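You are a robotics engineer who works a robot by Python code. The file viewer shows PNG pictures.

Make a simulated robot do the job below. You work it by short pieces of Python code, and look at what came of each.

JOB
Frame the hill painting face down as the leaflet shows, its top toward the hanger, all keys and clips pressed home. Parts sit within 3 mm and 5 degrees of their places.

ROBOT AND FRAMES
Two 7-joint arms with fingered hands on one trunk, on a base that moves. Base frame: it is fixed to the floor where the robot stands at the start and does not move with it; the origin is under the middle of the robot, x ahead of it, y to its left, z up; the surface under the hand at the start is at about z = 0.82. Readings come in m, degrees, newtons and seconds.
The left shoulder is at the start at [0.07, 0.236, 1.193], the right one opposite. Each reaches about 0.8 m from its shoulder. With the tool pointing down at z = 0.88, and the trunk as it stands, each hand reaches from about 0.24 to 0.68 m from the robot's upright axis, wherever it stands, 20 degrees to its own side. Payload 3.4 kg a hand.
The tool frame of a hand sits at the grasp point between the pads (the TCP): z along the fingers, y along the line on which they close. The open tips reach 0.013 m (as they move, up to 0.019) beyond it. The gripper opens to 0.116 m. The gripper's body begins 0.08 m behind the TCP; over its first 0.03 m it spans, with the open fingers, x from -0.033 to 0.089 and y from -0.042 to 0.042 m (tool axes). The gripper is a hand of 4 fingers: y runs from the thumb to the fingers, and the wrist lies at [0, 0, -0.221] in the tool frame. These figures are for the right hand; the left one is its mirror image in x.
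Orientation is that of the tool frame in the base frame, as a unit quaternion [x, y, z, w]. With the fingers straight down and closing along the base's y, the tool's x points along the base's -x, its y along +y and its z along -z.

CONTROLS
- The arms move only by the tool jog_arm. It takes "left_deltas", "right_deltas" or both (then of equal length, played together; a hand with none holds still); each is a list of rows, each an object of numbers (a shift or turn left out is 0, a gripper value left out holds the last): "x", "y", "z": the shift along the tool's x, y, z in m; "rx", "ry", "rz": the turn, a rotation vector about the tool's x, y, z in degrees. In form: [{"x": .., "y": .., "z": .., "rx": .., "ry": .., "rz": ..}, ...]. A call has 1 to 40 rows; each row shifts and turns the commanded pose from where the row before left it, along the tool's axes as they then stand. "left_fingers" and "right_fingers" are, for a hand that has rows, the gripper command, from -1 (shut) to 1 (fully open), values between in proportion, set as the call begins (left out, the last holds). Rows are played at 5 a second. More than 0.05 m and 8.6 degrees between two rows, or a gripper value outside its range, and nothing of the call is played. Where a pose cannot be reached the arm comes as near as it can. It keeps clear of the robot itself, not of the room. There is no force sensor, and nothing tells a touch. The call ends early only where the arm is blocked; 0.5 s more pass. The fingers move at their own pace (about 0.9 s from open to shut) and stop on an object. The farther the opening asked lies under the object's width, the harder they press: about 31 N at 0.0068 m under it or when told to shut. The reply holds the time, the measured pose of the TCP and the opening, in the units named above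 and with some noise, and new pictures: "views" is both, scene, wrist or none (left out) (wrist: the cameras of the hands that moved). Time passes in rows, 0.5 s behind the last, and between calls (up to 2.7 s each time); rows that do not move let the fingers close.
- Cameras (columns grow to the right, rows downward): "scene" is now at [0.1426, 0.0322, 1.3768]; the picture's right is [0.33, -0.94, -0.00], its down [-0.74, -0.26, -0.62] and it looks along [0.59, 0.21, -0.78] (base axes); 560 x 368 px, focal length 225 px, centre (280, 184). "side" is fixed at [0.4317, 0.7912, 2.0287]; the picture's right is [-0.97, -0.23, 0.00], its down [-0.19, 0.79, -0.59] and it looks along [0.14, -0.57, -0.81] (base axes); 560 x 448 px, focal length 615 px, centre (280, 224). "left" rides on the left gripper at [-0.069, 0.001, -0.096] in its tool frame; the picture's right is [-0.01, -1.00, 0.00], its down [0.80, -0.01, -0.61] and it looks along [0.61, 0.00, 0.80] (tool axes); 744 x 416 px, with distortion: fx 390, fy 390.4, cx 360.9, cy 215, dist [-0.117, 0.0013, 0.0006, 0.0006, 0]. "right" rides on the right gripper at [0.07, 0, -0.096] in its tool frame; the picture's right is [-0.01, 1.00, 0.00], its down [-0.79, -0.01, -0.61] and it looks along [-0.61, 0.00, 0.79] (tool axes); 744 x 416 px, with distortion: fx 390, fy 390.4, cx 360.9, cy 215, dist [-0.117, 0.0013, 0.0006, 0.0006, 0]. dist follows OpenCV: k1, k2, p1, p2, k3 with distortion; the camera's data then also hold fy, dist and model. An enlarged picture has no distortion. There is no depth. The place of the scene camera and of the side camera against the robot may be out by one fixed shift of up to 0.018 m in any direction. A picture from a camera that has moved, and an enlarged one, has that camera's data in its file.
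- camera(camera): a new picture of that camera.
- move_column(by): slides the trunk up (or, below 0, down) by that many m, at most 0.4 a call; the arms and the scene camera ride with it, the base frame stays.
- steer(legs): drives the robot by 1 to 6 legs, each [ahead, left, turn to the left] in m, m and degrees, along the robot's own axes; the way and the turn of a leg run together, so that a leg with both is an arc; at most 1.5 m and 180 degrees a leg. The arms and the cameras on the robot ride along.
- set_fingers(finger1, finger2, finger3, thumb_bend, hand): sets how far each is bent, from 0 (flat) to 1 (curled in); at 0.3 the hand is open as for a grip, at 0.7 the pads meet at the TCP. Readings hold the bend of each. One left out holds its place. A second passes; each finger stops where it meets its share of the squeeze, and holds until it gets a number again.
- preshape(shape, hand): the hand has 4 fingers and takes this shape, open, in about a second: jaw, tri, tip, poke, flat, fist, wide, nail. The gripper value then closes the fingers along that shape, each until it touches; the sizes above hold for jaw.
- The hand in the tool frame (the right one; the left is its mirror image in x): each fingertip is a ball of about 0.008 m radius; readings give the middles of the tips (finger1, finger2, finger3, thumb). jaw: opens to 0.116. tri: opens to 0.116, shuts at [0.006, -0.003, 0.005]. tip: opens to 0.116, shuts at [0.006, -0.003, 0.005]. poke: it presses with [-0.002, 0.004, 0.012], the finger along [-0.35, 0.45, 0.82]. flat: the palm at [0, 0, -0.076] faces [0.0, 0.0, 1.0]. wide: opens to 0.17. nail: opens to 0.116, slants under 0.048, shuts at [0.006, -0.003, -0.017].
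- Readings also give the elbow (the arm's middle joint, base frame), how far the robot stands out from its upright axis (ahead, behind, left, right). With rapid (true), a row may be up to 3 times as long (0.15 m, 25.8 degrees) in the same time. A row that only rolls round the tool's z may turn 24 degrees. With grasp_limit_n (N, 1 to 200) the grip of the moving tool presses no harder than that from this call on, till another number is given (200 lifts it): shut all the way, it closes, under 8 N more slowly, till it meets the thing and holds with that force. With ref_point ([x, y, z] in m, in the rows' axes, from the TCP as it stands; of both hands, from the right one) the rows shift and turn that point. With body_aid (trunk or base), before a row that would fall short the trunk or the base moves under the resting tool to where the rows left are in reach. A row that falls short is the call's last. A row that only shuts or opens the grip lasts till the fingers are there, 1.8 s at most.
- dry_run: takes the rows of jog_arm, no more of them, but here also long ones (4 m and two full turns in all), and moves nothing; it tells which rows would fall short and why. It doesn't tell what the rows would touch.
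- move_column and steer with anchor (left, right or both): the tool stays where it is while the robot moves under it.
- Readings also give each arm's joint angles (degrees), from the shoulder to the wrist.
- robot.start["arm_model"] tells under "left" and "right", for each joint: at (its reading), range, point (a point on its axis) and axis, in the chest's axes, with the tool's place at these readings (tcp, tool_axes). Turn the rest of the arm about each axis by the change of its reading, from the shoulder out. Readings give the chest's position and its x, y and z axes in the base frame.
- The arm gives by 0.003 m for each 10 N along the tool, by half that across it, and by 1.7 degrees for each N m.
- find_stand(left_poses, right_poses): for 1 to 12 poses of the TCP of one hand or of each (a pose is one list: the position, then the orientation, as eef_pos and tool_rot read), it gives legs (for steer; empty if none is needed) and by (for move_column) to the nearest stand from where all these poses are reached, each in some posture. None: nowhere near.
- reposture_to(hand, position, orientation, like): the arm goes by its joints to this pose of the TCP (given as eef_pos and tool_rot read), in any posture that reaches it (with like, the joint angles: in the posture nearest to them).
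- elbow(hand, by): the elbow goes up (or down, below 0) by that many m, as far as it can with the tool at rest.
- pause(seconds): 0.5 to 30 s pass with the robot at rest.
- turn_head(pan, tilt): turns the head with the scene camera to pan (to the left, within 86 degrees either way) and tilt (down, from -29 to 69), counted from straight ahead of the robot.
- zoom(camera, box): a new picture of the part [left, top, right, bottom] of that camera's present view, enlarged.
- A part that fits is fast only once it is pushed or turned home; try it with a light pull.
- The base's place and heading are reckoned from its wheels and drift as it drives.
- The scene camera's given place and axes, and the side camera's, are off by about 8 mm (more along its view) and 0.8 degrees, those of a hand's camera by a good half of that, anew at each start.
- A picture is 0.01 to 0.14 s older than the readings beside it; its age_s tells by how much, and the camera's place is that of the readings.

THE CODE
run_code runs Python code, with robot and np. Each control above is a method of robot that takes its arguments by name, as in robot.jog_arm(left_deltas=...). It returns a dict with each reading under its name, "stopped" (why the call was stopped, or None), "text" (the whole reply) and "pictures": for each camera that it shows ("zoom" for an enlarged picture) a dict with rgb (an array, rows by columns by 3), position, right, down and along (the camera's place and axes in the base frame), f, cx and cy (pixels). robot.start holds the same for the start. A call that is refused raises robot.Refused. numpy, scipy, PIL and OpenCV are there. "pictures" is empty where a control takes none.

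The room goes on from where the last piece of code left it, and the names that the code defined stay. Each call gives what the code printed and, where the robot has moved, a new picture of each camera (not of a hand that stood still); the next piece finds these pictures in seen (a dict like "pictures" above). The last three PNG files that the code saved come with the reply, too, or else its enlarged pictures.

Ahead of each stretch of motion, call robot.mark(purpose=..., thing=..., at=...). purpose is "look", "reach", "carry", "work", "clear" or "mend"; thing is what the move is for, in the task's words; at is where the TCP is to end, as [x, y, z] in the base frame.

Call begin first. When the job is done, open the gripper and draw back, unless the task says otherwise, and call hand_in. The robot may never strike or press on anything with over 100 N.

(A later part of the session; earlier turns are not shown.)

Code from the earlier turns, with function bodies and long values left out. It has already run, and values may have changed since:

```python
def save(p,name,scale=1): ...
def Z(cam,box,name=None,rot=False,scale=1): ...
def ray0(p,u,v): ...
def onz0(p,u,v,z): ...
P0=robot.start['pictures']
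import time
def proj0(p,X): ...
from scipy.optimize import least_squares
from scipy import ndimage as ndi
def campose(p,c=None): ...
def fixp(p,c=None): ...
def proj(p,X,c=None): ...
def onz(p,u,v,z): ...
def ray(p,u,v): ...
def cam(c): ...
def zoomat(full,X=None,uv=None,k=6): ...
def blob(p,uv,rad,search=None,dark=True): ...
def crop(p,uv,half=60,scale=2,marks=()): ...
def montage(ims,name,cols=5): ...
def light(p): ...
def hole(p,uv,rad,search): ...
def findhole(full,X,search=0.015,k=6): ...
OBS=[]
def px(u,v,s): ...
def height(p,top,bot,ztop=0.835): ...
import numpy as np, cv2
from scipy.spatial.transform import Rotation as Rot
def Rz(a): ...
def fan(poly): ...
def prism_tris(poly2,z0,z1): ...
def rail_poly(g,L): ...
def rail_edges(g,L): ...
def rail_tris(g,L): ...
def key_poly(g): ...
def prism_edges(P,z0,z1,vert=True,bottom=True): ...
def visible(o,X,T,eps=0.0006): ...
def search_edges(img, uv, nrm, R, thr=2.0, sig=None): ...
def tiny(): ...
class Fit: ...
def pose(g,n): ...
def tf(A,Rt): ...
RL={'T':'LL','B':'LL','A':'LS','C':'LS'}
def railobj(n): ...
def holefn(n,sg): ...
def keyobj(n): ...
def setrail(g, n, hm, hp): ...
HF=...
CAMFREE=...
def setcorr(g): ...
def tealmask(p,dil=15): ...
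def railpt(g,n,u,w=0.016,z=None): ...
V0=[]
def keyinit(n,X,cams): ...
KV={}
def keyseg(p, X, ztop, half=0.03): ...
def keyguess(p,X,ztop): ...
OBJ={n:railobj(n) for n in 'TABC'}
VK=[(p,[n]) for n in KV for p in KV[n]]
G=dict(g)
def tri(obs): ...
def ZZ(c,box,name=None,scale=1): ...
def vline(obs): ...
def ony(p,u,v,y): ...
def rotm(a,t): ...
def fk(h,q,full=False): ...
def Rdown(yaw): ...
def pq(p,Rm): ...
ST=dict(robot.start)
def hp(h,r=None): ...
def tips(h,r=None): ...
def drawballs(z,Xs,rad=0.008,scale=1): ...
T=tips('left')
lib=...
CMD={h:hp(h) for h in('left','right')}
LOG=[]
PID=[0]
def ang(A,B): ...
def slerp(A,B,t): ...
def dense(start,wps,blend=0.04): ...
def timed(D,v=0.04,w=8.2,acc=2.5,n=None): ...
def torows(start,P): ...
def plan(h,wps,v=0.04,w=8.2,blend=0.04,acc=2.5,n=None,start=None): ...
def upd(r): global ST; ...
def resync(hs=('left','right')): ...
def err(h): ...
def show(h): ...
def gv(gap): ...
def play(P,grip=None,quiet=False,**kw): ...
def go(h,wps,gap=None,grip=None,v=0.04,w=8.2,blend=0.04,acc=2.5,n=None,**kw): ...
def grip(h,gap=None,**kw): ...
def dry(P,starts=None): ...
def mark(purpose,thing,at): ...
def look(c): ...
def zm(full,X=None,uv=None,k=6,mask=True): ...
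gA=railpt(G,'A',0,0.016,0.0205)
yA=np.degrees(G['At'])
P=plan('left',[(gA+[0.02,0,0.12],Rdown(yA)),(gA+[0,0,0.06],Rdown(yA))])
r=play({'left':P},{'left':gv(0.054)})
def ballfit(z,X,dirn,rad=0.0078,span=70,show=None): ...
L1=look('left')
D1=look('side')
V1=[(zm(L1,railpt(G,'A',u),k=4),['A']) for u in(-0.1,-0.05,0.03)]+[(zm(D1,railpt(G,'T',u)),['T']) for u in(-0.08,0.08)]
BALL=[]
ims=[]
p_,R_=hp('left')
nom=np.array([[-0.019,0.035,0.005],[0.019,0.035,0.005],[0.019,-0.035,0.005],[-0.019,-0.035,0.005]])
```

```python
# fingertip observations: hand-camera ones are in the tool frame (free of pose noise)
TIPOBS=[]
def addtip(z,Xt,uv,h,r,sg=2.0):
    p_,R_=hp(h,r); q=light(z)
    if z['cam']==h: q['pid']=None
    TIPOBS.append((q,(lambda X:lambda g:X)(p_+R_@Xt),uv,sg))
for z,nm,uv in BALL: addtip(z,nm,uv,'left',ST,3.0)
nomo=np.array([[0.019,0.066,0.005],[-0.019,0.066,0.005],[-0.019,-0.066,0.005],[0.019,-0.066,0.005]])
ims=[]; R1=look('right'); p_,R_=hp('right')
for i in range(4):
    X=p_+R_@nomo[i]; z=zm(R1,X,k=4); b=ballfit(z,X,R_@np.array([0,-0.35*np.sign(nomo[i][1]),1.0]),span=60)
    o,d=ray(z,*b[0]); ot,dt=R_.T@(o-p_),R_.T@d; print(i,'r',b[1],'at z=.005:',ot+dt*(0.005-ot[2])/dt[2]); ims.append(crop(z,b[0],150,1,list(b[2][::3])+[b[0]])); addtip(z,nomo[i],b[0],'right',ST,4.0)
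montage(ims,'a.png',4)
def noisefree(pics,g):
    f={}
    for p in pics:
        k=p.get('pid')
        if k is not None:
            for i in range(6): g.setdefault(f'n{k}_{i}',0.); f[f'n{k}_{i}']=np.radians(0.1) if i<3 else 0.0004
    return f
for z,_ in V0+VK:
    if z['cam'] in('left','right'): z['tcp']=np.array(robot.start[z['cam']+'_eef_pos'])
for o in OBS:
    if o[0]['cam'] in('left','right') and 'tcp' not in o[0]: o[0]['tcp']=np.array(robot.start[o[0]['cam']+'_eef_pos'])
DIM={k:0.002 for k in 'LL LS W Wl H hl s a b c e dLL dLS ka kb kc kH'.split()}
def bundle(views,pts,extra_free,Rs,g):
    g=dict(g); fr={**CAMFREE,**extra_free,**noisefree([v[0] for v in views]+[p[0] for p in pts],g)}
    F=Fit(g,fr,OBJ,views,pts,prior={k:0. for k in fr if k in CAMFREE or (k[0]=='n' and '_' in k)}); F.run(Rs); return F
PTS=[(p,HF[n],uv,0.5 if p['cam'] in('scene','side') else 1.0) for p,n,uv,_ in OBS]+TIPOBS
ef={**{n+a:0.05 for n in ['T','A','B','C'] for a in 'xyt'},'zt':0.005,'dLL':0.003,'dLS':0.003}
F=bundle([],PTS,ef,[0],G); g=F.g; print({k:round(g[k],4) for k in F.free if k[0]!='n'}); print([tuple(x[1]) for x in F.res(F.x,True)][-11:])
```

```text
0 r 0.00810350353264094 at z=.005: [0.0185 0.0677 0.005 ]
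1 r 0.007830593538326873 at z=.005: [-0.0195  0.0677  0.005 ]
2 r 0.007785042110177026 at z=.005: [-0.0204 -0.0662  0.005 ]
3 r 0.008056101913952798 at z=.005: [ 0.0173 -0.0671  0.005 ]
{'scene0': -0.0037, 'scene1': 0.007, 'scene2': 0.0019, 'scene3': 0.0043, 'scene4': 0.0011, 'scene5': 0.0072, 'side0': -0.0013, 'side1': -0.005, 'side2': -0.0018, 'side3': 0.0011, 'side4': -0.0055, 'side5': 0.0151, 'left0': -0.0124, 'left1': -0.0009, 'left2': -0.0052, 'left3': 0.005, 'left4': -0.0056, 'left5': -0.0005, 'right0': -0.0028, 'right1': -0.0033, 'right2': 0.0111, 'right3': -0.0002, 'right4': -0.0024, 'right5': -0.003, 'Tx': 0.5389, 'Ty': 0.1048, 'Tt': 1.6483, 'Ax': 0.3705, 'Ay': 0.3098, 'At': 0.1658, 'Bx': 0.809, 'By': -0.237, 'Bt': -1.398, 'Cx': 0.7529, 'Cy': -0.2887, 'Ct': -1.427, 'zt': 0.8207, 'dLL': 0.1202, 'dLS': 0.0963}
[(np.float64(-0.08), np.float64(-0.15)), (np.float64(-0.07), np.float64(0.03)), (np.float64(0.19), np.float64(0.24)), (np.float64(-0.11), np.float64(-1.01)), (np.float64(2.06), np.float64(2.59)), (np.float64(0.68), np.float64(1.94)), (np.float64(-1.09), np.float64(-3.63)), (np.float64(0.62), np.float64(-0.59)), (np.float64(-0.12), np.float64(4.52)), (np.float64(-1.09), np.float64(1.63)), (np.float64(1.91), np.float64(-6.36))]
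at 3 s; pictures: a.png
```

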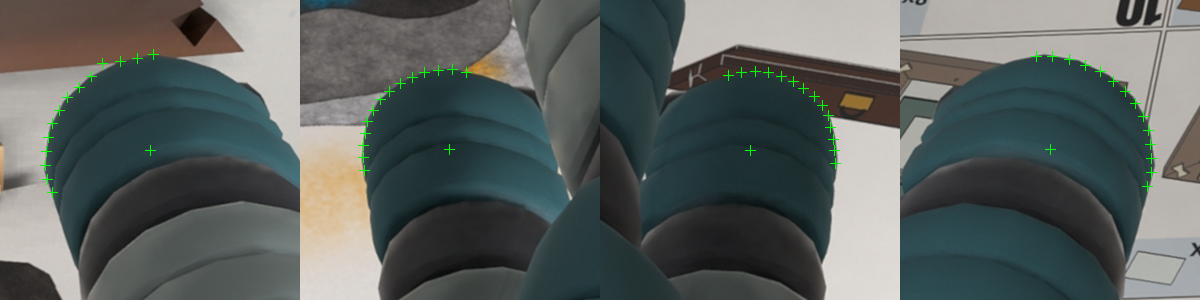

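```python
G=dict(g); setcorr(G); G.update(LL=0.300,LS=0.240,W=0.032,Wl=0.040,H=0.0194,hl=0.006,s=0.0226,a=0.0041,b=0.0076,c=0.0103,e=0.022,dLL=0.12,dLS=0.096,kH=0.0155)
for n in KV:
    c,t=keyguess(KV[n][0],[G[n+'x'],G[n+'y']],G['zt']+0.0155); G[n+'x'],G[n+'y']=c
ef={**{n+a:0.05 for n in ['T','A','B','C','K1','K2','K3','K4'] for a in 'xyt'},'zt':0.005}
F=bundle(V0+V1+VK,PTS,ef,[10,6],G)
t=time.time(); F=bundle(V0+V1+VK,PTS,{**ef,**DIM},[4,3],F.g); g=F.g; print(time.time()-t)
print({k:round(g[k],4) for k in F.free}); print([x[2:] for x in F.res(F.x,True) if len(x)==4]); print({k:round(F.sd[k]*1000,2) for k in ['zt','Ax','Ay','LL','left3','left4','left5']}); tiny()
```

```text
28.870662689208984
{'scene0': -0.0029, 'scene1': 0.0072, 'scene2': 0.0043, 'scene3': 0.0041, 'scene4': 0.0019, 'scene5': 0.0078, 'side0': -0.0011, 'side1': -0.0009, 'side2': -0.001, 'side3': -0.0037, 'side4': -0.005, 'side5': 0.0167, 'left0': -0.0105, 'left1': -0.0027, 'left2': -0.0047, 'left3': 0.0053, 'left4': -0.0054, 'left5': -0.0003, 'right0': -0.0005, 'right1': -0.0032, 'right2': 0.0122, 'right3': -0.0003, 'right4': -0.0021, 'right5': -0.0029, 'Tx': 0.5381, 'Ty': 0.1048, 'Tt': 1.646, 'Ax': 0.3708, 'Ay': 0.3104, 'At': 0.1644, 'Bx': 0.8073, 'By': -0.237, 'Bt': -1.401, 'Cx': 0.7512, 'Cy': -0.2885, 'Ct': -1.4296, 'K1x': 0.5541, 'K1y': 0.3537, 'K1t': 2.9073, 'K2x': 0.6129, 'K2y': 0.304, 'K2t': 3.0726, 'K3x': 0.7833, 'K3y': -0.0361, 'K3t': -3.1459, 'K4x': 0.6886, 'K4y': -0.1338, 'K4t': 1.1854, 'zt': 0.8209, 'LL': 0.2995, 'LS': 0.2397, 'W': 0.032, 'Wl': 0.0399, 'H': 0.0195, 'hl': 0.0058, 's': 0.0224, 'a': 0.0041, 'b': 0.0076, 'c': 0.0102, 'e': 0.022, 'dLL': 0.1201, 'dLS': 0.0962, 'ka': 0.0035, 'kb': 0.0068, 'kc': 0.0099, 'kH': 0.0156, 'nleft0_0': -0.0004, 'nleft0_1': 0.0018, 'nleft0_2': -0.0012, 'nleft0_3':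 -0.0007, 'nleft0_4': -0.0001, 'nleft0_5': 0.0001, 'nright0_0': 0.0, 'nright0_1': 0.0002, 'nright0_2': -0.0008, 'nright0_3': 0.0004, 'nright0_4': -0.0003, 'nright0_5': 0.0001, 'nscene0_0': -0.0001, 'nscene0_1': 0.0001, 'nscene0_2': -0.0003, 'nscene0_3': 0.0, 'nscene0_4': -0.0, 'nscene0_5': -0.0, 'nleft1_0': 0.001, 'nleft1_1': -0.0006, 'nleft1_2': 0.0003, 'nleft1_3': 0.0003, 'nleft1_4': 0.0003, 'nleft1_5': -0.0003}
[(161, 0.8), (118, 0.15), (83, 0.31), (185, 0.31), (117, 0.31), (170, 0.33), (164, 0.27), (159, 0.2), (107, 0.25), (107, 0.11), (201, 0.21), (128, 0.06), (165, 0.08), (200, 0.06), (97, 0.22), (118, 0.15), (80, 0.14), (43, 0.15), (136, 0.19), (177, 0.09), (55, 0.12), (35, 0.18), (55, 0.19), (32, 0.24), (64, 0.2), (33, 0.18), (44, 0.36), (79, 0.3), (39, 0.23)]
{'zt': np.float64(0.64), 'Ax': np.float64(0.43), 'Ay': np.float64(0.34), 'LL': np.float64(0.41), 'left3': np.float64(0.27), 'left4': np.float64(0.24), 'left5': np.float64(0.35)}
at 3 s; pictures: t.png
```

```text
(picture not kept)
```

```python
G=dict(g); G.update(LL=0.300,LS=0.240,W=0.032,Wl=0.040,H=0.0195,hl=0.0059,s=0.0225,a=0.0041,b=0.0076,c=0.0103,e=0.022,dLL=0.12,dLS=0.096,ka=0.0035,kb=0.0069,kc=0.01,kH=0.0158); setcorr(G)
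VIEWS=V0+V1+VK
gA=railpt(G,'A',0,0.016,0.0203); yA=np.degrees(G['At']); resync(['left'])
go('left',[(gA+[0,0,0.025],Rdown(yA)),(gA,Rdown(yA))],v=0.025,blend=0.015)
r=grip('left'); print(ST['left_fingertips'],ST['left_bend'])
```

```text
left t 4.4 p [0.3691 0.3236 0.8513] err mm [ 1.  -2.6 10.1] deg [1.26 0.1  0.45] gap 0.0538 q [57.0, 79.6, -78.6, 121.3, -107.1, 76.0, -36.7] elb [0.1374, 0.5007, 1.1585] chest [-0.0005, -0.0009, 1.1947]
left t 8.2 p [0.3688 0.3265 0.8502] err mm [0.7 0.3 9. ] deg [ 0.81 -0.05 -0.02] gap 0.0033 q [56.9, 80.1, -78.6, 121.2, -106.7, 75.4, -37.8] elb [0.1365, 0.5008, 1.1602] chest [0.0011, 0.0018, 1.1953]
[[-0.0193, 0.0118, 0.0003], [0.0189, 0.014, 0.0009], [0.0193, 0.0046, -0.0002], [-0.0186, 0.0019, 0.0011]] [0.68, 0.66, 0.76, 0.72]
at 8 s; pictures: scene, left, side
```

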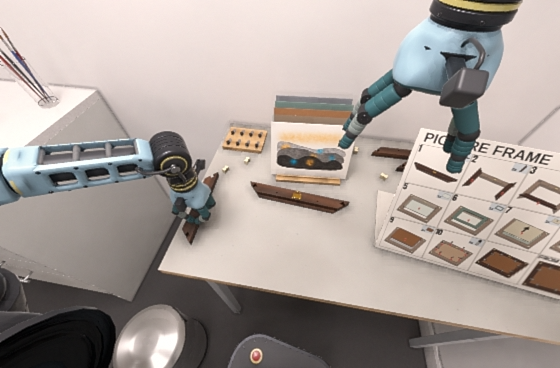

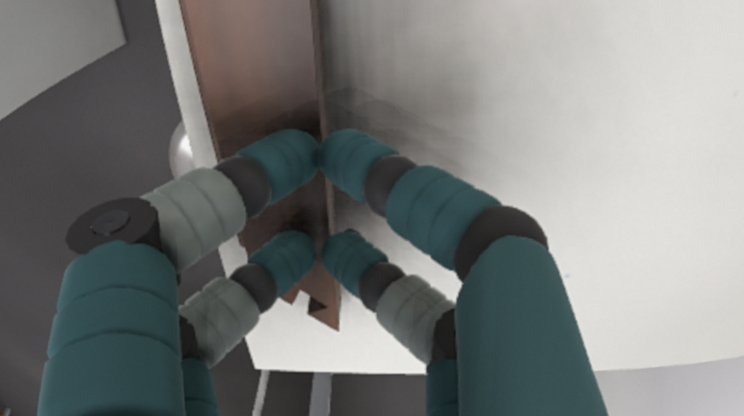

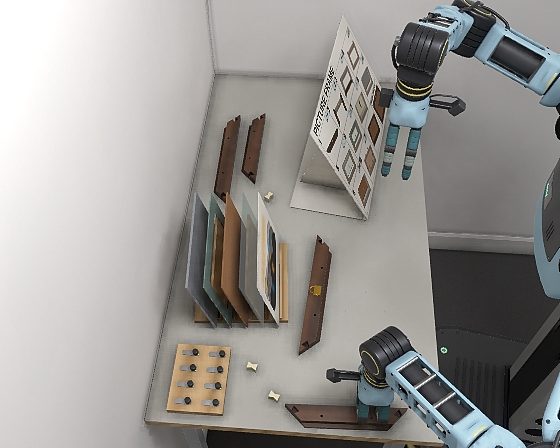

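```python
D2=look('side'); S2=look('scene')
z=zm(D2,uv=(345,410),k=3.5); save(z,'a.png',1.6); z2=zm(S2,uv=(200,205),k=3.5); save(z2,'b.png',1.6)
print(LOG[-2]); 
```

```text
{'stopped': None, 'time_s': 4.4, 'left_eef_pos': [0.3691, 0.3236, 0.8513], 'left_tool_rot': [-0.086, 0.996, 0.011, 0.0], 'left_finger_gap': 0.0538, 'left_shape': 'jaw', 'left_bend': [0.51, 0.51, 0.52, 0.52], 'left_fingertips': [[-0.0181, 0.0348, 0.0033], [0.0185, 0.0354, 0.0038], [0.0194, -0.035, 0.0057], [-0.0191, -0.0348, 0.005]], 'left_joint angles': [57.0, 79.6, -78.6, 121.3, -107.1, 76.0, -36.7], 'left_elbow': [0.1374, 0.5007, 1.1585], 'right_eef_pos': [0.4074, -0.0458, 1.1749], 'right_tool_rot': [0.0, 1.0, 0.0, -0.001], 'right_finger_gap': 0.1157, 'right_shape': 'jaw', 'right_bend': [0.3, 0.3, 0.3, 0.3], 'right_fingertips': [[0.0186, 0.0663, 0.0044], [-0.0187, 0.0667, 0.005], [-0.0199, -0.0659, 0.0048], [0.0198, -0.0665, 0.0058]], 'right_joint angles': [102.3, 20.3, -67.9, 93.6, 104.5, -115.1, -11.2], 'right_elbow': [0.3272, -0.3072, 1.261], "left joints allow a turn about the tool's z of": [130.0, -210.0], 'trunk travel left (down, up)': [-0.7, 0.24], 'robot x, y, heading': [-0.0046, 0.0006, 0.0], 'stands out': [0.465, 0.263, 0.565, 0.377], 'chest position': [-0.0005, -0.0009, 1.1947], 'chest axes': [[1.0, 0.0, -0.0002], [0.0, 1.0, 0.001], [0.0002, -0.001, 1.0]], 'head pan, tilt': [19.3, 51.2]}
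at 8 s; pictures: a.png, b.png
```

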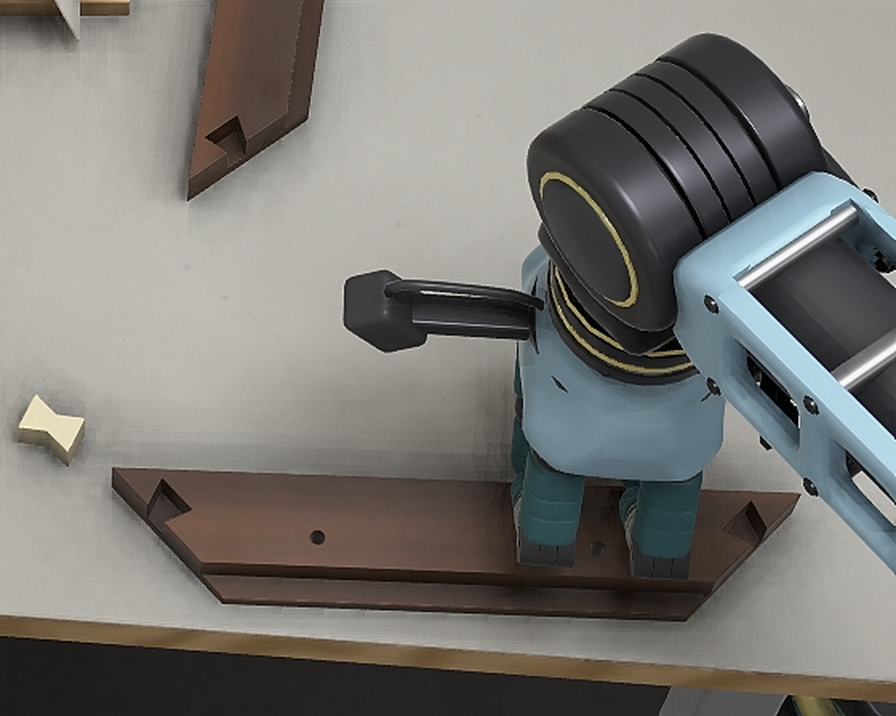

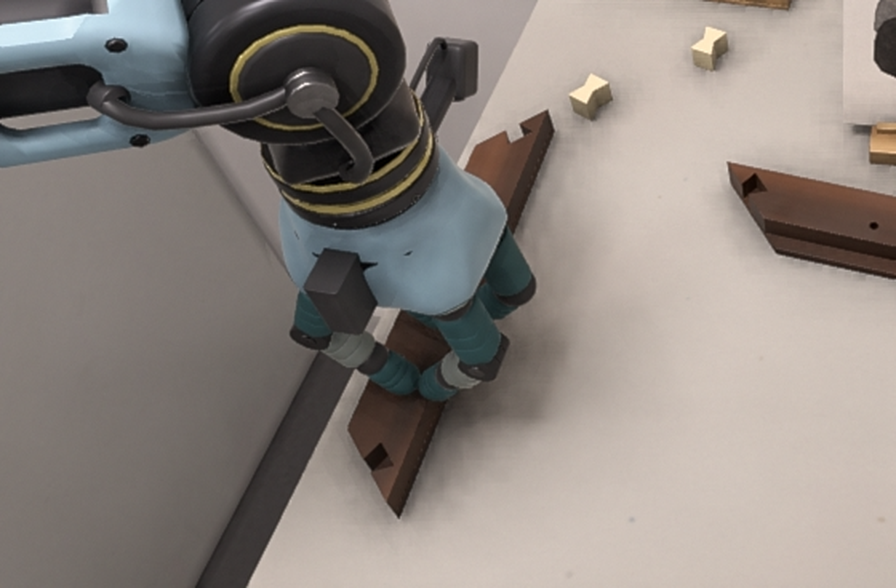

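```python
def fitobj(names,views,Rs=(12,8,5,3),g=None,keys='xyt',pts=(),extra_free={},step=6,thr=2.0):
    g=dict(g or G); fr={n+a:0.05 for n in names for a in keys}; fr.update(extra_free)
    for k in fr: g.setdefault(k,0.)
    F=Fit(g,fr,OBJ,views,pts); F.run(Rs,thr=thr,step=step); return F
def rep(F): print({k:round(F.g[k],5) for k in F.free},[(x[0],)+x[2:] for x in F.res(F.x,True) if len(x)==4])
G['A0x'],G['A0y'],G['A0t']=G['Ax'],G['Ay'],G['At']; RL['A0']='LS'; OBJ['A0']=railobj('A0')
VIEWS=[(p,['A0' if n=='A' else n for n in ns]) for p,ns in VIEWS]
PTS=[(p,holefn('A0',1 if n=='A1' else -1) if n[0]=='A' else HF[n],uv,0.5 if p['cam'] in('scene','side') else 1.0) for p,n,uv,_ in OBS]+TIPOBS
zz=G['zt']+G['H']; a=onz(z,*px(113,467,1.6),zz); b=onz(z,*px(800,493,1.6),zz); G['Ax'],G['Ay']=(a+b)[:2]/2; G['At']=np.arctan2(*(a-b)[1::-1])
F=fitobj(['A'],[(z,['A']),(z2,['A'])],(6,4,3)); rep(F); G=dict(F.g)
gA=railpt(G,'A',0,0.016,0.0203); yA=np.degrees(G['At'])
mark('mend','left short rail',gA)
p,Rm=CMD['left']
go('left',[(p+[0,0,0.022],Rm)],v=0.02)
resync(['left']); go('left',[(gA+[-0.02,-0.01,0.035],Rdown(yA)),(gA+[0,0,0.03],Rdown(yA))],gap=0.056,v=0.025)
```

```text
{'Ax': 0.4121, 'Ay': 0.34168, 'At': 0.19993} [('side', 232, 0.19), ('scene', 71, 1.39)]
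left t 9.6 p [0.3701 0.3273 0.8636] err mm [2.  1.1 0.4] deg [-0.23 -0.02 -0.13] gap 0.0 q [57.8, 81.5, -77.1, 122.5, -104.3, 76.4, -38.5] elb [0.1296, 0.5034, 1.1635] chest [0.003, 0.0017, 1.1949]
left t 11.2 p [0.4095 0.3568 0.8711] err mm [ 0.6 -0.6 -0.1] deg [-0.13  0.1   0.25] gap 0.0557 q [59.6, 78.3, -74.9, 112.1, -101.2, 78.6, -44.4] elb [0.1442, 0.4955, 1.1587] chest [0.0029, 0.0017, 1.195]
at 11 s; pictures: scene, left, side
```

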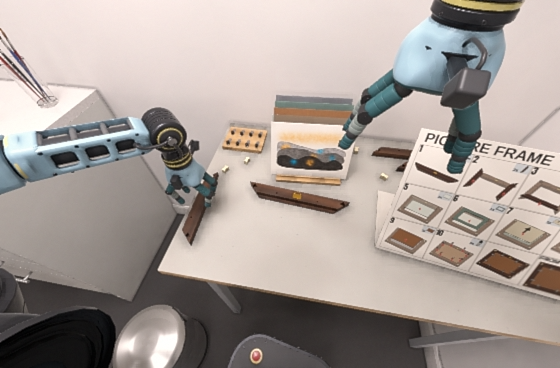

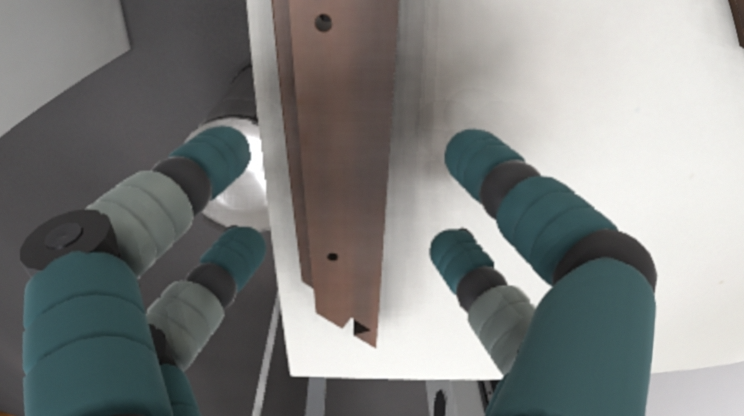

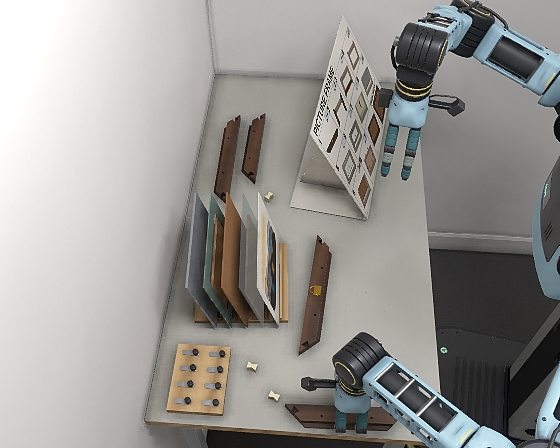

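```python
L2=look('left'); vs=[(zm(L2,railpt(G,'A',u),k=4),['A']) for u in(-0.1,-0.04,0.02)]
F=fitobj(['A'],vs,(25,12,6,3),keys='xytz'); rep(F); print(G['Ax'],G['Ay'],G['At'])
F=fitobj(['A'],vs,(6,3),g={**F.g,'Az':0}); rep(F); G=dict(F.g)
gA=railpt(G,'A',0,0.016,0.0203); yA=np.degrees(G['At']); resync(['left'])
mark('reach','left short rail',gA)
go('left',[(gA+[0,0,0.02],Rdown(yA)),(gA,Rdown(yA))],v=0.02,blend=0.01)
if np.linalg.norm(err('left')[0])<2.5:
    r=grip('left'); print(ST['left_fingertips'],ST['left_bend'])
```

```text
{'Ax': 0.41248, 'Ay': 0.34206, 'At': 0.19946, 'Az': -3e-05} [('left', 116, 0.26), ('left', 83, 0.2), ('left', 47, 0.18)]
0.41209913080860705 0.3416759376119697 0.1999321237039913
{'Ax': 0.41252, 'Ay': 0.34207, 'At': 0.19943} [('left', 116, 0.26), ('left', 83, 0.17), ('left', 47, 0.2)]
left t 12.4 p [0.4088 0.3545 0.8406] err mm [-0.5 -3.2 -0.6] deg [-0.01  0.11  0.17] gap 0.0557 q [56.7, 76.4, -76.6, 109.7, -104.0, 74.7, -44.2] elb [0.1476, 0.494, 1.1485] chest [0.0029, 0.0017, 1.195]
at 12 s; pictures: scene, left, side, 138_zoom.png, 139_zoom.png, 140_zoom.png
```

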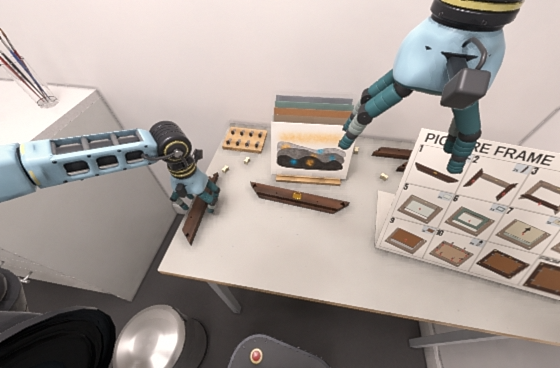

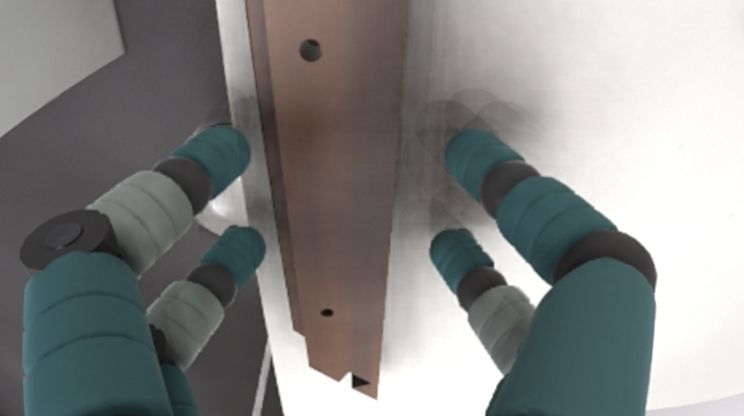

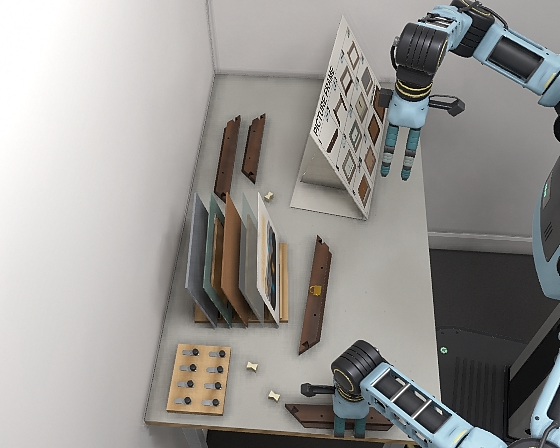

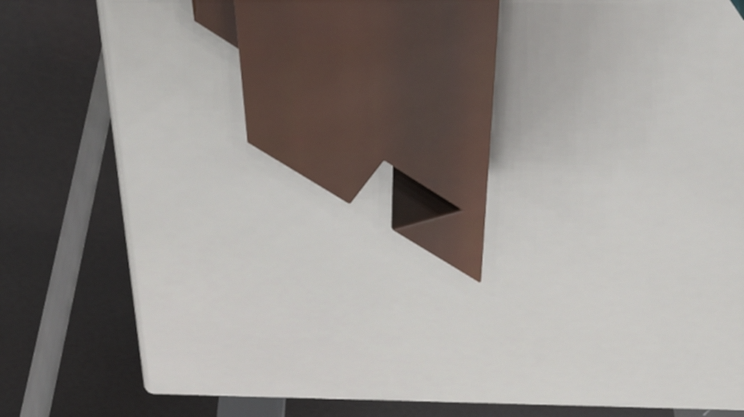

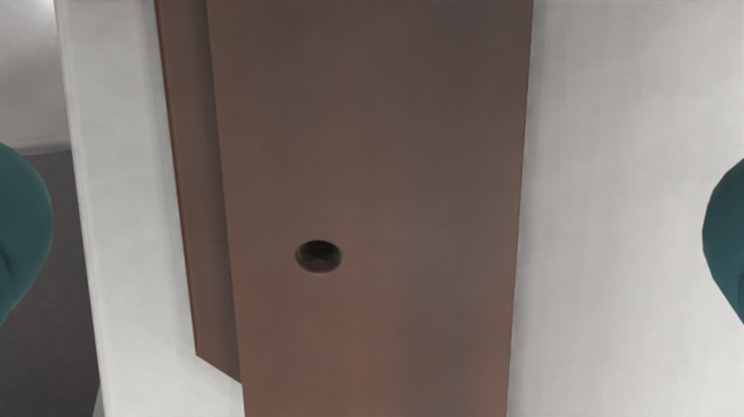

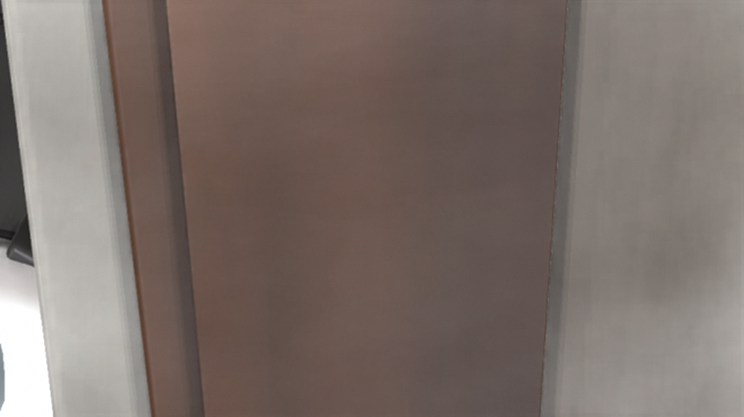

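```python
_zoomat=zoomat
def zoomat(*a,**k):
    z=_zoomat(*a,**k); tiny(); return z
VIEWS+= [(p,['A1_']) for p,_ in vs]; RL['A1_']='LS'; OBJ['A1_']=railobj('A1_'); G['A1_x'],G['A1_y'],G['A1_t']=G['Ax'],G['Ay'],G['At']
L3=look('left'); vs=[(zm(L3,railpt(G,'A',u),k=4),['A']) for u in(-0.1,-0.04,0.02)]
F=fitobj(['A'],vs,(25,12,6,3),keys='xytz'); rep(F); print(G['Ax'],G['Ay'],G['At']); VIEWS+=[(p,['A1_']) for p,_ in vs]
def fkb(h,r):
    p,Rm=fk(h,r[h+'_joint angles']); C=np.array(r['chest axes']).T; return np.array(r['chest position'])+C@p,C@Rm
for r in LOG:
    p,Rm=fkb('left',r); print((p-np.array(r['left_eef_pos']))*1000,np.degrees(Rot.from_matrix(Rm@hp('left',r)[1].T).as_rotvec()).round(2))
```

```text
{'Ax': 0.41156, 'Ay': 0.34159, 'At': 0.19956, 'Az': -0.00019} [('left', 145, 0.18), ('left', 90, 0.17), ('left', 48, 0.12)]
0.4125168873297874 0.3420667765082459 0.19942707376477242
[-3.1104  0.1739  0.6751] [ 0.1  -0.17 -0.01]
[-3.5801  0.009   1.1264] [ 0.02 -0.22 -0.02]
[-2.0707  0.9493  1.9436] [-0.03 -0.13 -0.04]
[-2.6458 -1.5261  2.0089] [ 0.05 -0.14  0.05]
[-3.4736 -1.1702  2.2826] [ 0.07 -0.19 -0.22]
[-2.4965  0.8189  2.139 ] [ 0.07 -0.27 -0.08]
at 12 s; pictures: t.png
```

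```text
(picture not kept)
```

```python
r=grip('left'); print(ST['left_fingertips'],ST['left_bend'])
# object held in a hand: pose in the tool frame, 6 dof about a nominal one
def pose6(g,n): return Rot.from_rotvec([g[n+'rx'],g[n+'ry'],g[n+'rz']]).as_matrix()@g[n+'R0'],np.array([g[n+'px'],g[n+'py'],g[n+'pz']])
def fit6(shape,R0,p0,views,Rs=(20,10,5,3),sp=0.02,sr=0.1,pts=(),thr=2.0,step=6,xfree={},g=None):
    g=dict(g or G); g.update(HR0=R0,Hrx=0.,Hry=0.,Hrz=0.,Hpx=p0[0],Hpy=p0[1],Hpz=p0[2])
    ob=dict(OBJ); ob['H']=(lambda g:tf(shape[0](g),pose6(g,'H')),lambda g:tf(shape[1](g),pose6(g,'H')))
    sp=np.broadcast_to(sp,3); sr=np.broadcast_to(sr,3)
    F=Fit(g,{'Hrx':sr[0],'Hry':sr[1],'Hrz':sr[2],'Hpx':sp[0],'Hpy':sp[1],'Hpz':sp[2],**xfree},ob,[(v,['H']) if isinstance(v,dict) else v for v in views],pts); F.run(Rs,thr=thr,step=step); return F,pose6(F.g,'H')
railshape=lambda n:(lambda g:rail_edges(g,g[RL[n]]),lambda g:rail_tris(g,g[RL[n]]))
L4=look('left'); vs=[zm(L4,railpt(G,'A',u),k=4) for u in(-0.1,-0.04,0.03)]
R0,p0=pose(G,'A'); F,(RA,pA)=fit6(railshape('A'),R0,p0+[0,-0.003,0],vs,(40,20,10,5,3)); rep(F)
montage([F.draw(v,['H'],0.6) for v in vs],'a.png',3)
```

```text
left t 14.0 p [0.408  0.356  0.8411] err mm [-1.3 -1.7 -0.1] deg [-0.01  0.11  0.17] gap 0.0272 q [56.6, 76.5, -76.6, 109.7, -103.9, 74.6, -44.2] elb [0.1476, 0.494, 1.1485] chest [0.0032, 0.0018, 1.1949]
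[[-0.0191, 0.021, 0.0048], [0.0194, 0.0207, 0.0038], [0.0193, -0.0196, 0.0044], [-0.0194, -0.0199, 0.0042]] [0.61, 0.61, 0.62, 0.61]
{'Hrx': -0.00311, 'Hry': -0.00144, 'Hrz': -0.00065, 'Hpx': 0.41275, 'Hpy': 0.3401, 'Hpz': 0.82096} [('left', 146, 0.25), ('left', 72, 0.14), ('left', 24, 0.27)]
at 14 s; pictures: scene, left, side, t.png, a.png
```

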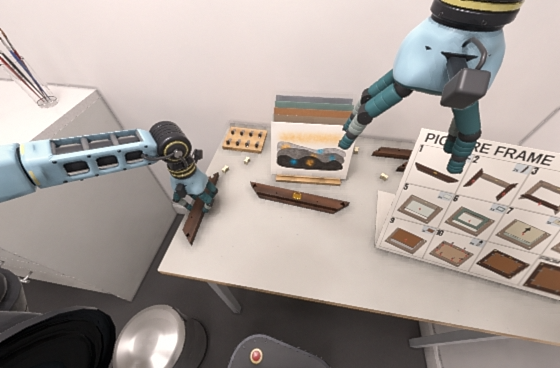

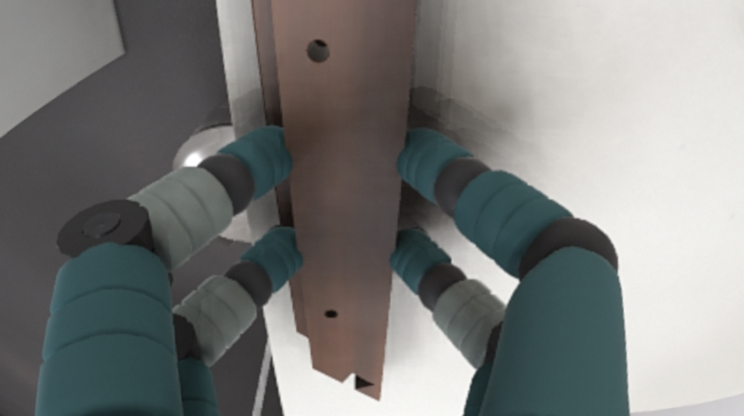

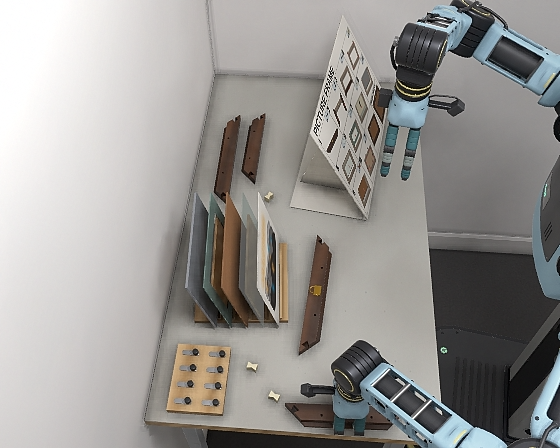

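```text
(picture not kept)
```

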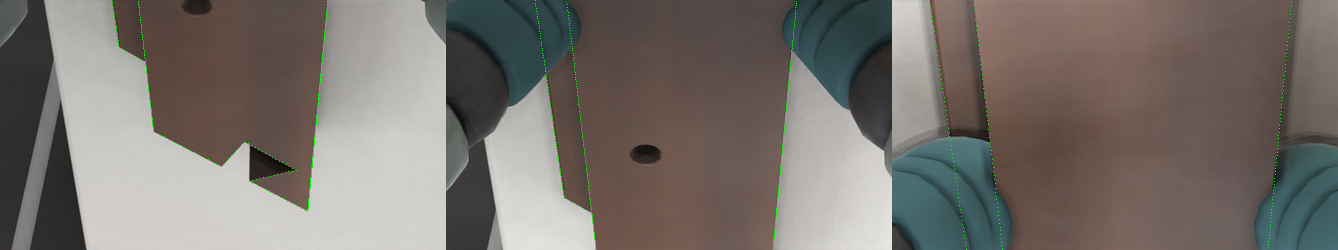

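```python
print(L3['position'],L4['position'],L3['tcp'],L4['tcp'])
for Lx in (P0['left'],L1,L2,L3,L4):
    if 'tcp' in Lx: print(Lx['Rt'].T@(Lx['position']-Lx['tcp']), Lx['Rt'].T@Lx['along'], Lx['Rt'].T@Lx['right'])
a=L3['rgb'].mean(2).astype(np.float32); b=L4['rgb'].mean(2).astype(np.float32)
for sl in [(slice(0,90),slice(60,250)),(slice(330,416),slice(215,295)),(slice(0,100),slice(660,744))]:
    print(cv2.phaseCorrelate(a[sl]*1,b[sl]*1,cv2.createHanningWindow(a[sl].shape[::-1],cv2.CV_32F)))
HELD={}
def sethold(h,Ro,po,pic=None):
    p,Rm=(pic['tcp'],pic['Rt']) if pic else hp(h); HELD[h]=(Rm.T@Ro,Rm.T@(po-p))
def toolfor(h,Ro,po):
    Rh,ph=HELD[h]; Rm=Ro@Rh.T; return po-Rm@ph,Rm
sethold('left',RA,pA,L4); print(HELD)
def slotpose(g,which,gap=0.0003):
    RT,pT=pose(g,'T'); k={'L':1,'R':-1,'N':2}[which]
    off={'L':[0.15+gap*.707,0.12+gap*.707,0],'R':[-0.15-gap*.707,0.12+gap*.707,0],'N':[0,0.24+gap*2.1,0]}[which]
    return RT@Rz(k*np.pi/2),pT+RT@np.array(off)
Rg,pg=slotpose(G,'L'); tp,tR=toolfor('left',Rg,pg); print(tp,np.degrees(G['Tt']))
resync(['left']); p,Rm=CMD['left']
wps=[(p+[0,0,0.04],Rm),((p+tp)/2+[-0.01,0,0.055],Rz(np.radians(86))@Rm),(tp+[-0.012,0.010,0.04],tR),(tp+[-0.006,0.004,0.012],tR)]
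P=plan('left',wps,blend=0.03); print(len(P),dry({'left':P})); tiny()
```

```text
[0.4755 0.3702 0.9367] [0.4762 0.3706 0.9361] [0.4088 0.3545 0.8406] [0.408  0.356  0.8411]
[-0.069   0.0012 -0.0959] [ 0.6077 -0.0061  0.7942] [-0.0081 -0.9999 -0.0014]
[-0.0679  0.0003 -0.0961] [ 0.6065 -0.002   0.7951] [-0.0056 -1.      0.0019]
[-0.0683  0.002  -0.0962] [ 0.6063 -0.0043  0.7951] [-0.0071 -1.      0.0001]
[-0.0696  0.0006 -0.0951] [ 0.6067 -0.0057  0.7948] [-0.0089 -1.     -0.0003]
((-0.04711834081929567, 0.08504307217196327), 0.9986174453187872)
((0.09316382563100944, -0.12127897347509986), 0.628555527528127)
((0.46245357657313235, 0.28708356535931756), 0.8512439715067546)
{'left': (array([[-1.    , -0.0036,  0.0028],
       [-0.0035,  1.    ,  0.0035],
       [-0.0028,  0.0035, -1.    ]]), array([-0.0015, -0.0165,  0.0201]))}
[0.4097 0.2293 0.8411] 94.30721177185472
25 every row is in reach
at 14 s; pictures: scene, side, t.png
```

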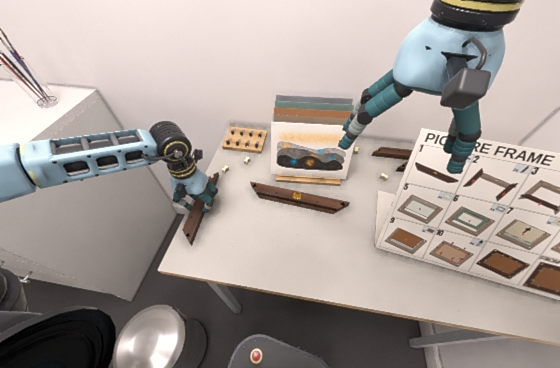

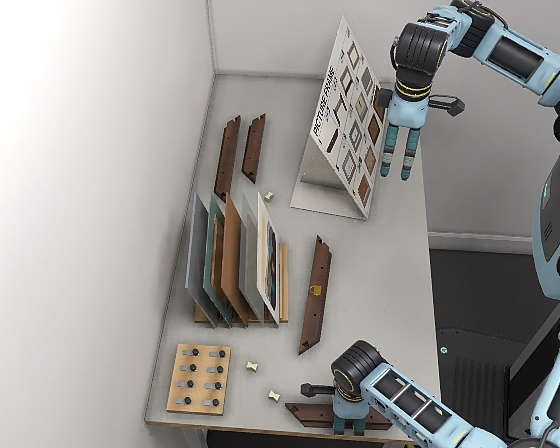

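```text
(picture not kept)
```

```python
def orth(M): U,_,Vt=np.linalg.svd(M); return U@Vt
def camR(p): return orth(np.stack([p['right'],p['down'],p['along']],1))
MOUNT={}
Ls=[L1,L2,L3,L4]; MOUNT['left']=(orth(np.mean([l['Rt'].T@camR(l) for l in Ls],0)),np.array([-0.0688,0.001,-0.0959]))
MOUNT['right']=(orth(R1['Rt'].T@camR(R1)+hp('right',robot.start)[1].T@camR(P0['right'])),np.array([0.0697,0.0002,-0.096]))
print(MOUNT, R1['Rt'].T@(R1['position']-R1['tcp']))
def toolof(p):
    Rm,pm=MOUNT[p['cam']]; Rt=camR(p)@Rm.T; return np.array(p['position'])-Rt@pm,Rt
MH={'left':[],'right':[]}
def look(c):
    p=cam(c); p['pid']=f'{c}{PID[0]}' if c!='side' else None
    if c in('left','right'):
        p['tcp'],p['Rt']=toolof(p); a,A=hp(c); MH[c].append(np.r_[A.T@(p['tcp']-a)*1000,np.degrees(Rot.from_matrix(A.T@p['Rt']).as_rotvec())])
    return p
def retip(lst,noms):
    out=[]
    for (q,fn,uv,sg),nm in zip(lst,noms):
        t,Rt=toolof(q); out.append((q,(lambda X:lambda g:X)(t+Rt@nm),uv,sg))
    return out
TIPOBS=retip(TIPOBS,list(nom)+list(nomo))
for l in Ls: l['tcp'],l['Rt']=toolof(l)
print('true step L2->L3',(L3['tcp']-L2['tcp'])*1000+[0.96,0.48,0.16])
sethold('left',RA,pA,L4)
mark('carry','left short rail',tp)
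play({'left':P})
```

```text
{'left': (array([[-0.0074,  0.7948,  0.6068],
       [-1.    , -0.0059, -0.0045],
       [ 0.    , -0.6069,  0.7948]]), array([-0.0688,  0.001 , -0.0959])), 'right': (array([[-0.0061, -0.7945, -0.6073],
       [ 1.    , -0.003 , -0.0062],
       [ 0.0031, -0.6073,  0.7945]]), array([ 0.0697,  0.0002, -0.096 ]))} [ 0.0696  0.0002 -0.0964]
true step L2->L3 [  0.3806  -0.3554 -30.2645]
left t 19.6 p [0.4038 0.2323 0.8526] err mm [ 0.1 -1.  -0.5] deg [ 0.09 -0.17 -0.27] gap 0.0272 q [54.9, 61.5, -72.9, 117.6, -111.2, 84.6, 148.8] elb [0.2017, 0.4624, 1.1092] chest [0.0029, 0.001, 1.1926]
at 20 s; pictures: scene, left, side
```

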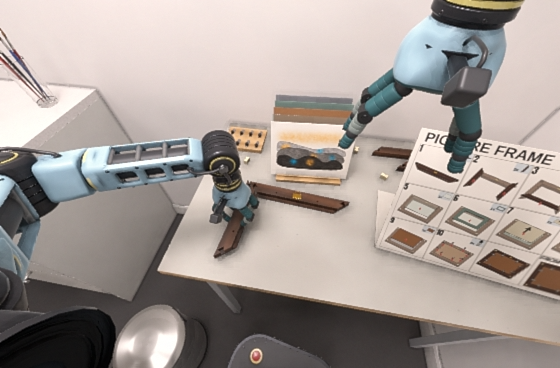

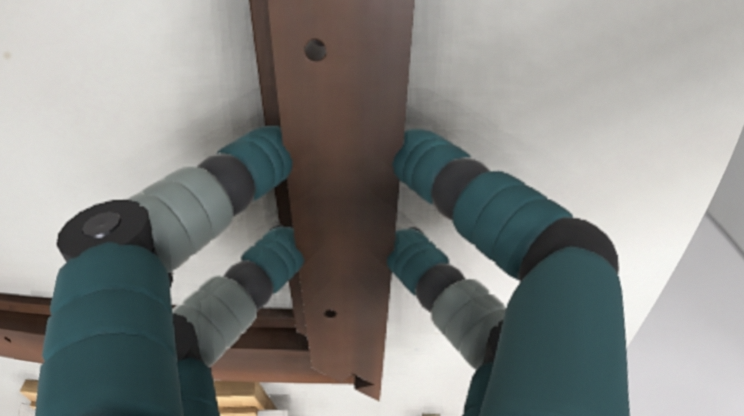

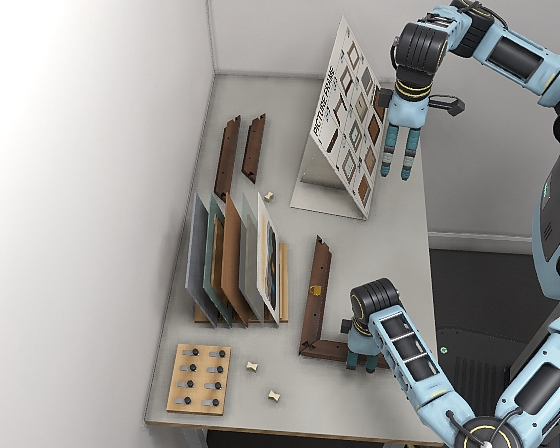

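```python
def heldworld(h,pic=None):
    p,Rm=(pic['tcp'],pic['Rt']) if pic else hp(h); return Rm@HELD[h][0],p+Rm@HELD[h][1]
def nf(pics,g,sr=0.15,sp=0.0006):
    f={}
    for p in pics:
        k=p.get('pid')
        if k is not None:
            for i in range(6): g.setdefault(f'n{k}_{i}',0.); f[f'n{k}_{i}']=np.radians(sr) if i<3 else sp
    return f
def posediff(Ra,pa,Rb,pb): return ((pb-pa)*1000).round(2),np.degrees(Rot.from_matrix(Rb@Ra.T).as_rotvec()).round(2)
def measure_rail(h,n,others,spots,Rs=(20,10,5,3),drawit=False):
    Lh=look(h); Ro,po=heldworld(h,Lh); views=[]
    for u in(-0.1,-0.045,0.045,0.1):
        X=tf(np.array([u*G[RL[n]]/0.24,0.016,0.02]),(Ro,po)); q=proj(Lh,X)[0]
        if 0<q[1]<416 and (X-Lh['position'])@Lh['along']>0: views.append((zm(Lh,X,k=4),['H']+others))
    for c,X in spots: views.append((zm(look(c),np.array(X)),['H']+others))
    for p,ns in views: p['occ']=[]
    g=dict(G); xf=nf([v[0] for v in views],g); xf.update({o+a:0.002 for o in others for a in 'xyt'})
    F,(Ro,po)=fit6(railshape(n),Ro,po,views,Rs,xfree=xf,g=g)
    q=F.pic(views[0][0],F.g); q0=fixp(views[0][0]); Rn=camR(q)@camR(q0).T; tcp=q['position']+Rn@(Lh['tcp']-q0['position']); Rt=Rn@Lh['Rt']
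    if drawit: montage([F.draw(p,ns,0.7) for p,ns in views],'a.png',3)
    return F,Ro,po,tcp,Rt,views
F,Ro,po,tcp,Rt,vs=measure_rail('left','A',['T'],[('side',railpt(G,'T',0.11,0.03)),('side',railpt(G,'T',-0.08)),('scene',railpt(G,'T',0.05)),('scene',pg+[-0.09,-0.01,0.02])],drawit=True); rep(F)
Rg,pg=slotpose(F.g,'L'); print('to go',posediff(Ro,po,Rg,pg),'tool vs cmd',posediff(CMD['left'][1],CMD['left'][0],Rt,tcp))
```

```text
{'Hrx': 0.01089, 'Hry': 0.00368, 'Hrz': 0.00297, 'Hpx': 0.40105, 'Hpy': 0.24846, 'Hpz': 0.83347, 'nleft8_0': -9e-05, 'nleft8_1': 4e-05, 'nleft8_2': 1e-05, 'nleft8_3': 0.00229, 'nleft8_4': -0.00118, 'nleft8_5': 0.00085, 'nscene8_0': -8e-05, 'nscene8_1': -1e-05, 'nscene8_2': -0.00026, 'nscene8_3': -0.00013, 'nscene8_4': -1e-05, 'nscene8_5': 0.00023, 'Tx': 0.53816, 'Ty': 0.10479, 'Tt': 1.64623} [('left', 146, 0.49), ('left', 37, 0.65), ('left', 79, 0.44), ('left', 26, 0.99), ('left', 35, 0.18), ('side', 93, 0.22), ('side', 124, 0.24), ('side', 133, 0.23), ('scene', 33, 0.22), ('scene', 194, 0.31), ('scene', 112, 0.2)]
to go (array([  5.93,  -2.95, -12.6 ]), array([-0.64, -0.05,  0.08])) tool vs cmd (array([-0.75, -0.37, -0.53]), array([ 0.04, -0.16, -0.15]))
at 20 s; pictures: t.png, a.png
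```

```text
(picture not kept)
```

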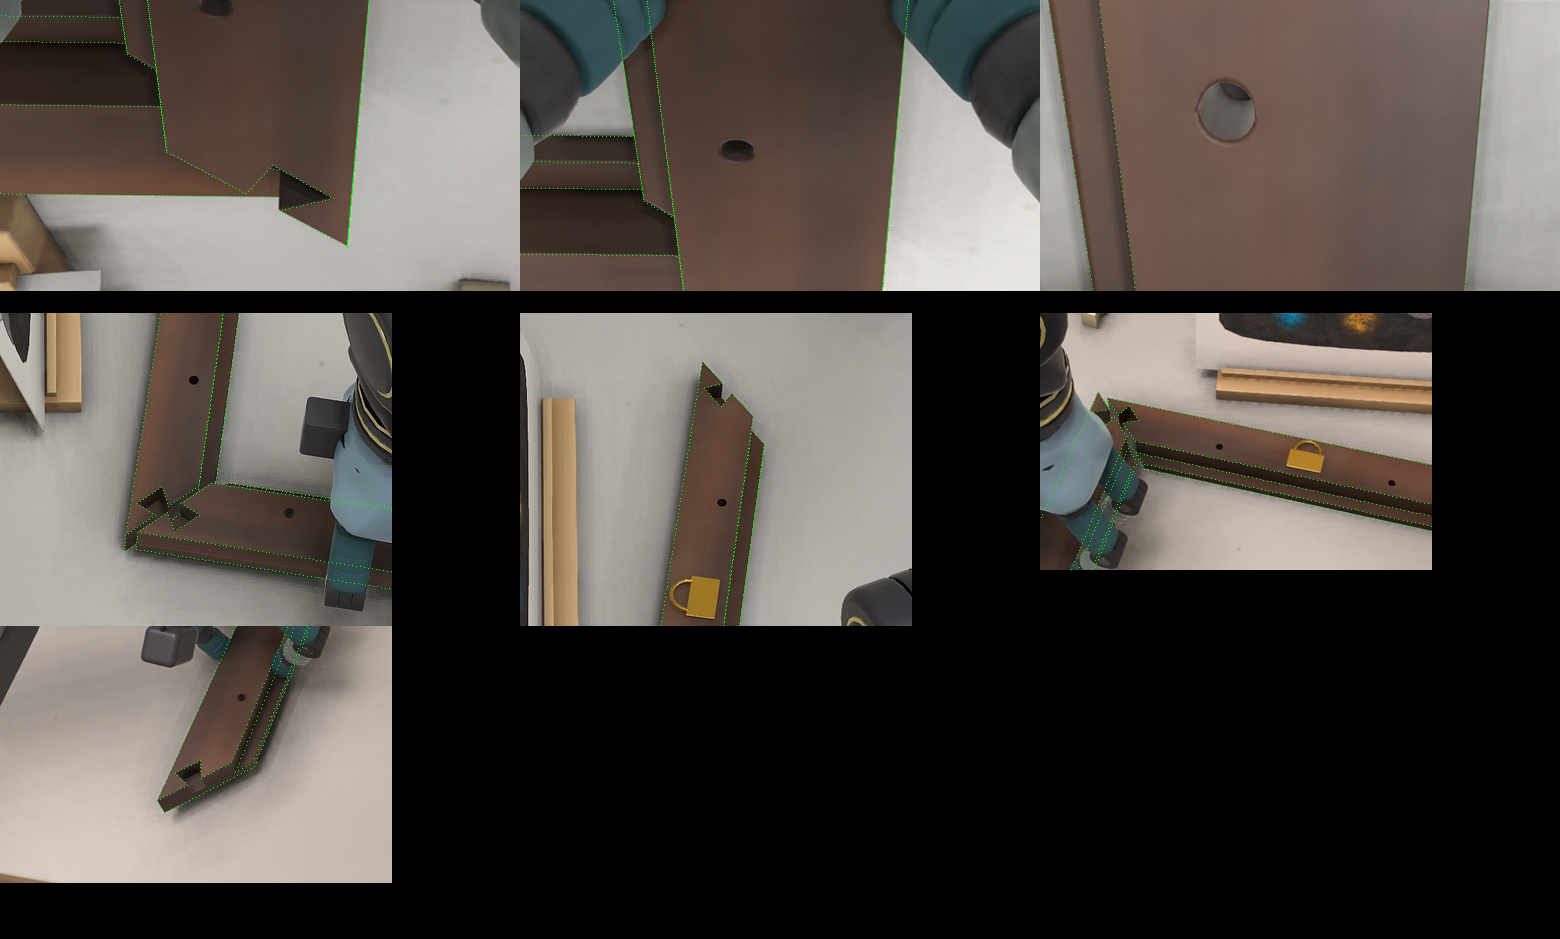

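```python
HV=[dict(views=vs,R=Ro,p=po,shape='A',g=dict(F.g))]   # kept for calibration
def corr_move(h,Ro,po,Rg,pg,about=None,yawonly=True):
    """new commanded tool pose that takes the object from (Ro,po) to (Rg,pg); 'about' = tool position in the same frame"""
    rv=Rot.from_matrix(Rg@Ro.T).as_rotvec()
    if yawonly: rv[:2]=0
    dR=Rot.from_rotvec(rv).as_matrix(); p,Rm=CMD[h]; t=p if about is None else about
    return p+(pg+dR@(t-po)-t),dR@Rm
Rg,pg=slotpose(F.g,'L',0.0004); tp,tR=corr_move('left',Ro,po,Rg,pg+[0,0,0.0002],tcp)
go('left',[(tp+[-0.002,0.0015,0.003],tR),(tp,tR)],v=0.006,blend=0.003)
F,Ro,po,tcp,Rt,vs=measure_rail('left','A',['T'],[('side',railpt(G,'T',0.11,0.03)),('side',railpt(G,'T',-0.08)),('scene',railpt(G,'T',0.05)),('scene',pg+[-0.09,-0.01,0.02])]); rep(F)
Rg,pg=slotpose(F.g,'L',0); print('to go',posediff(Ro,po,Rg,pg),'tool vs cmd',posediff(CMD['left'][1],CMD['left'][0],Rt,tcp))
save([v[0] for v in vs if v[0]['cam']=='side'][0],'a.png',1.5)
```

```text
left t 20.9 p [0.4094 0.2313 0.8401] err mm [-0.2  0.9 -0.6] deg [ 0.09 -0.17 -0.35] gap 0.0272 q [54.2, 59.7, -73.5, 115.0, -112.4, 83.6, 148.1] elb [0.2078, 0.4571, 1.1061] chest [0.0031, 0.001, 1.1926]
{'Hrx': -0.00175, 'Hry': 0.01481, 'Hrz': 0.00047, 'Hpx': 0.40801, 'Hpy': 0.24521, 'Hpz': 0.81862, 'nleft9_0': 0.00256, 'nleft9_1': 0.00424, 'nleft9_2': -0.00492, 'nleft9_3': 0.00016, 'nleft9_4': -0.00136, 'nleft9_5': -0.00122, 'nscene9_0': -0.00301, 'nscene9_1': -0.00062, 'nscene9_2': -4e-05, 'nscene9_3': -0.00033, 'nscene9_4': -0.00042, 'nscene9_5': 0.00033, 'Tx': 0.53818, 'Ty': 0.10474, 'Tt': 1.64625} [('left', 97, 0.54), ('left', 30, 0.9), ('left', 71, 0.63), ('left', 14, 0.88), ('left', 35, 0.62), ('side', 79, 0.4), ('side', 119, 0.21), ('side', 133, 0.23), ('scene', 5, 1.49), ('scene', 181,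 0.35), ('scene', 122, 0.53)]
to go (array([-0.79,  0.06,  2.25]), array([ 0.18, -0.75,  0.34])) tool vs cmd (array([-2.45, -0.77, -2.29]), array([ 0.09,  0.15, -0.63]))
at 21 s; pictures: scene, left, side, t.png, a.png
```

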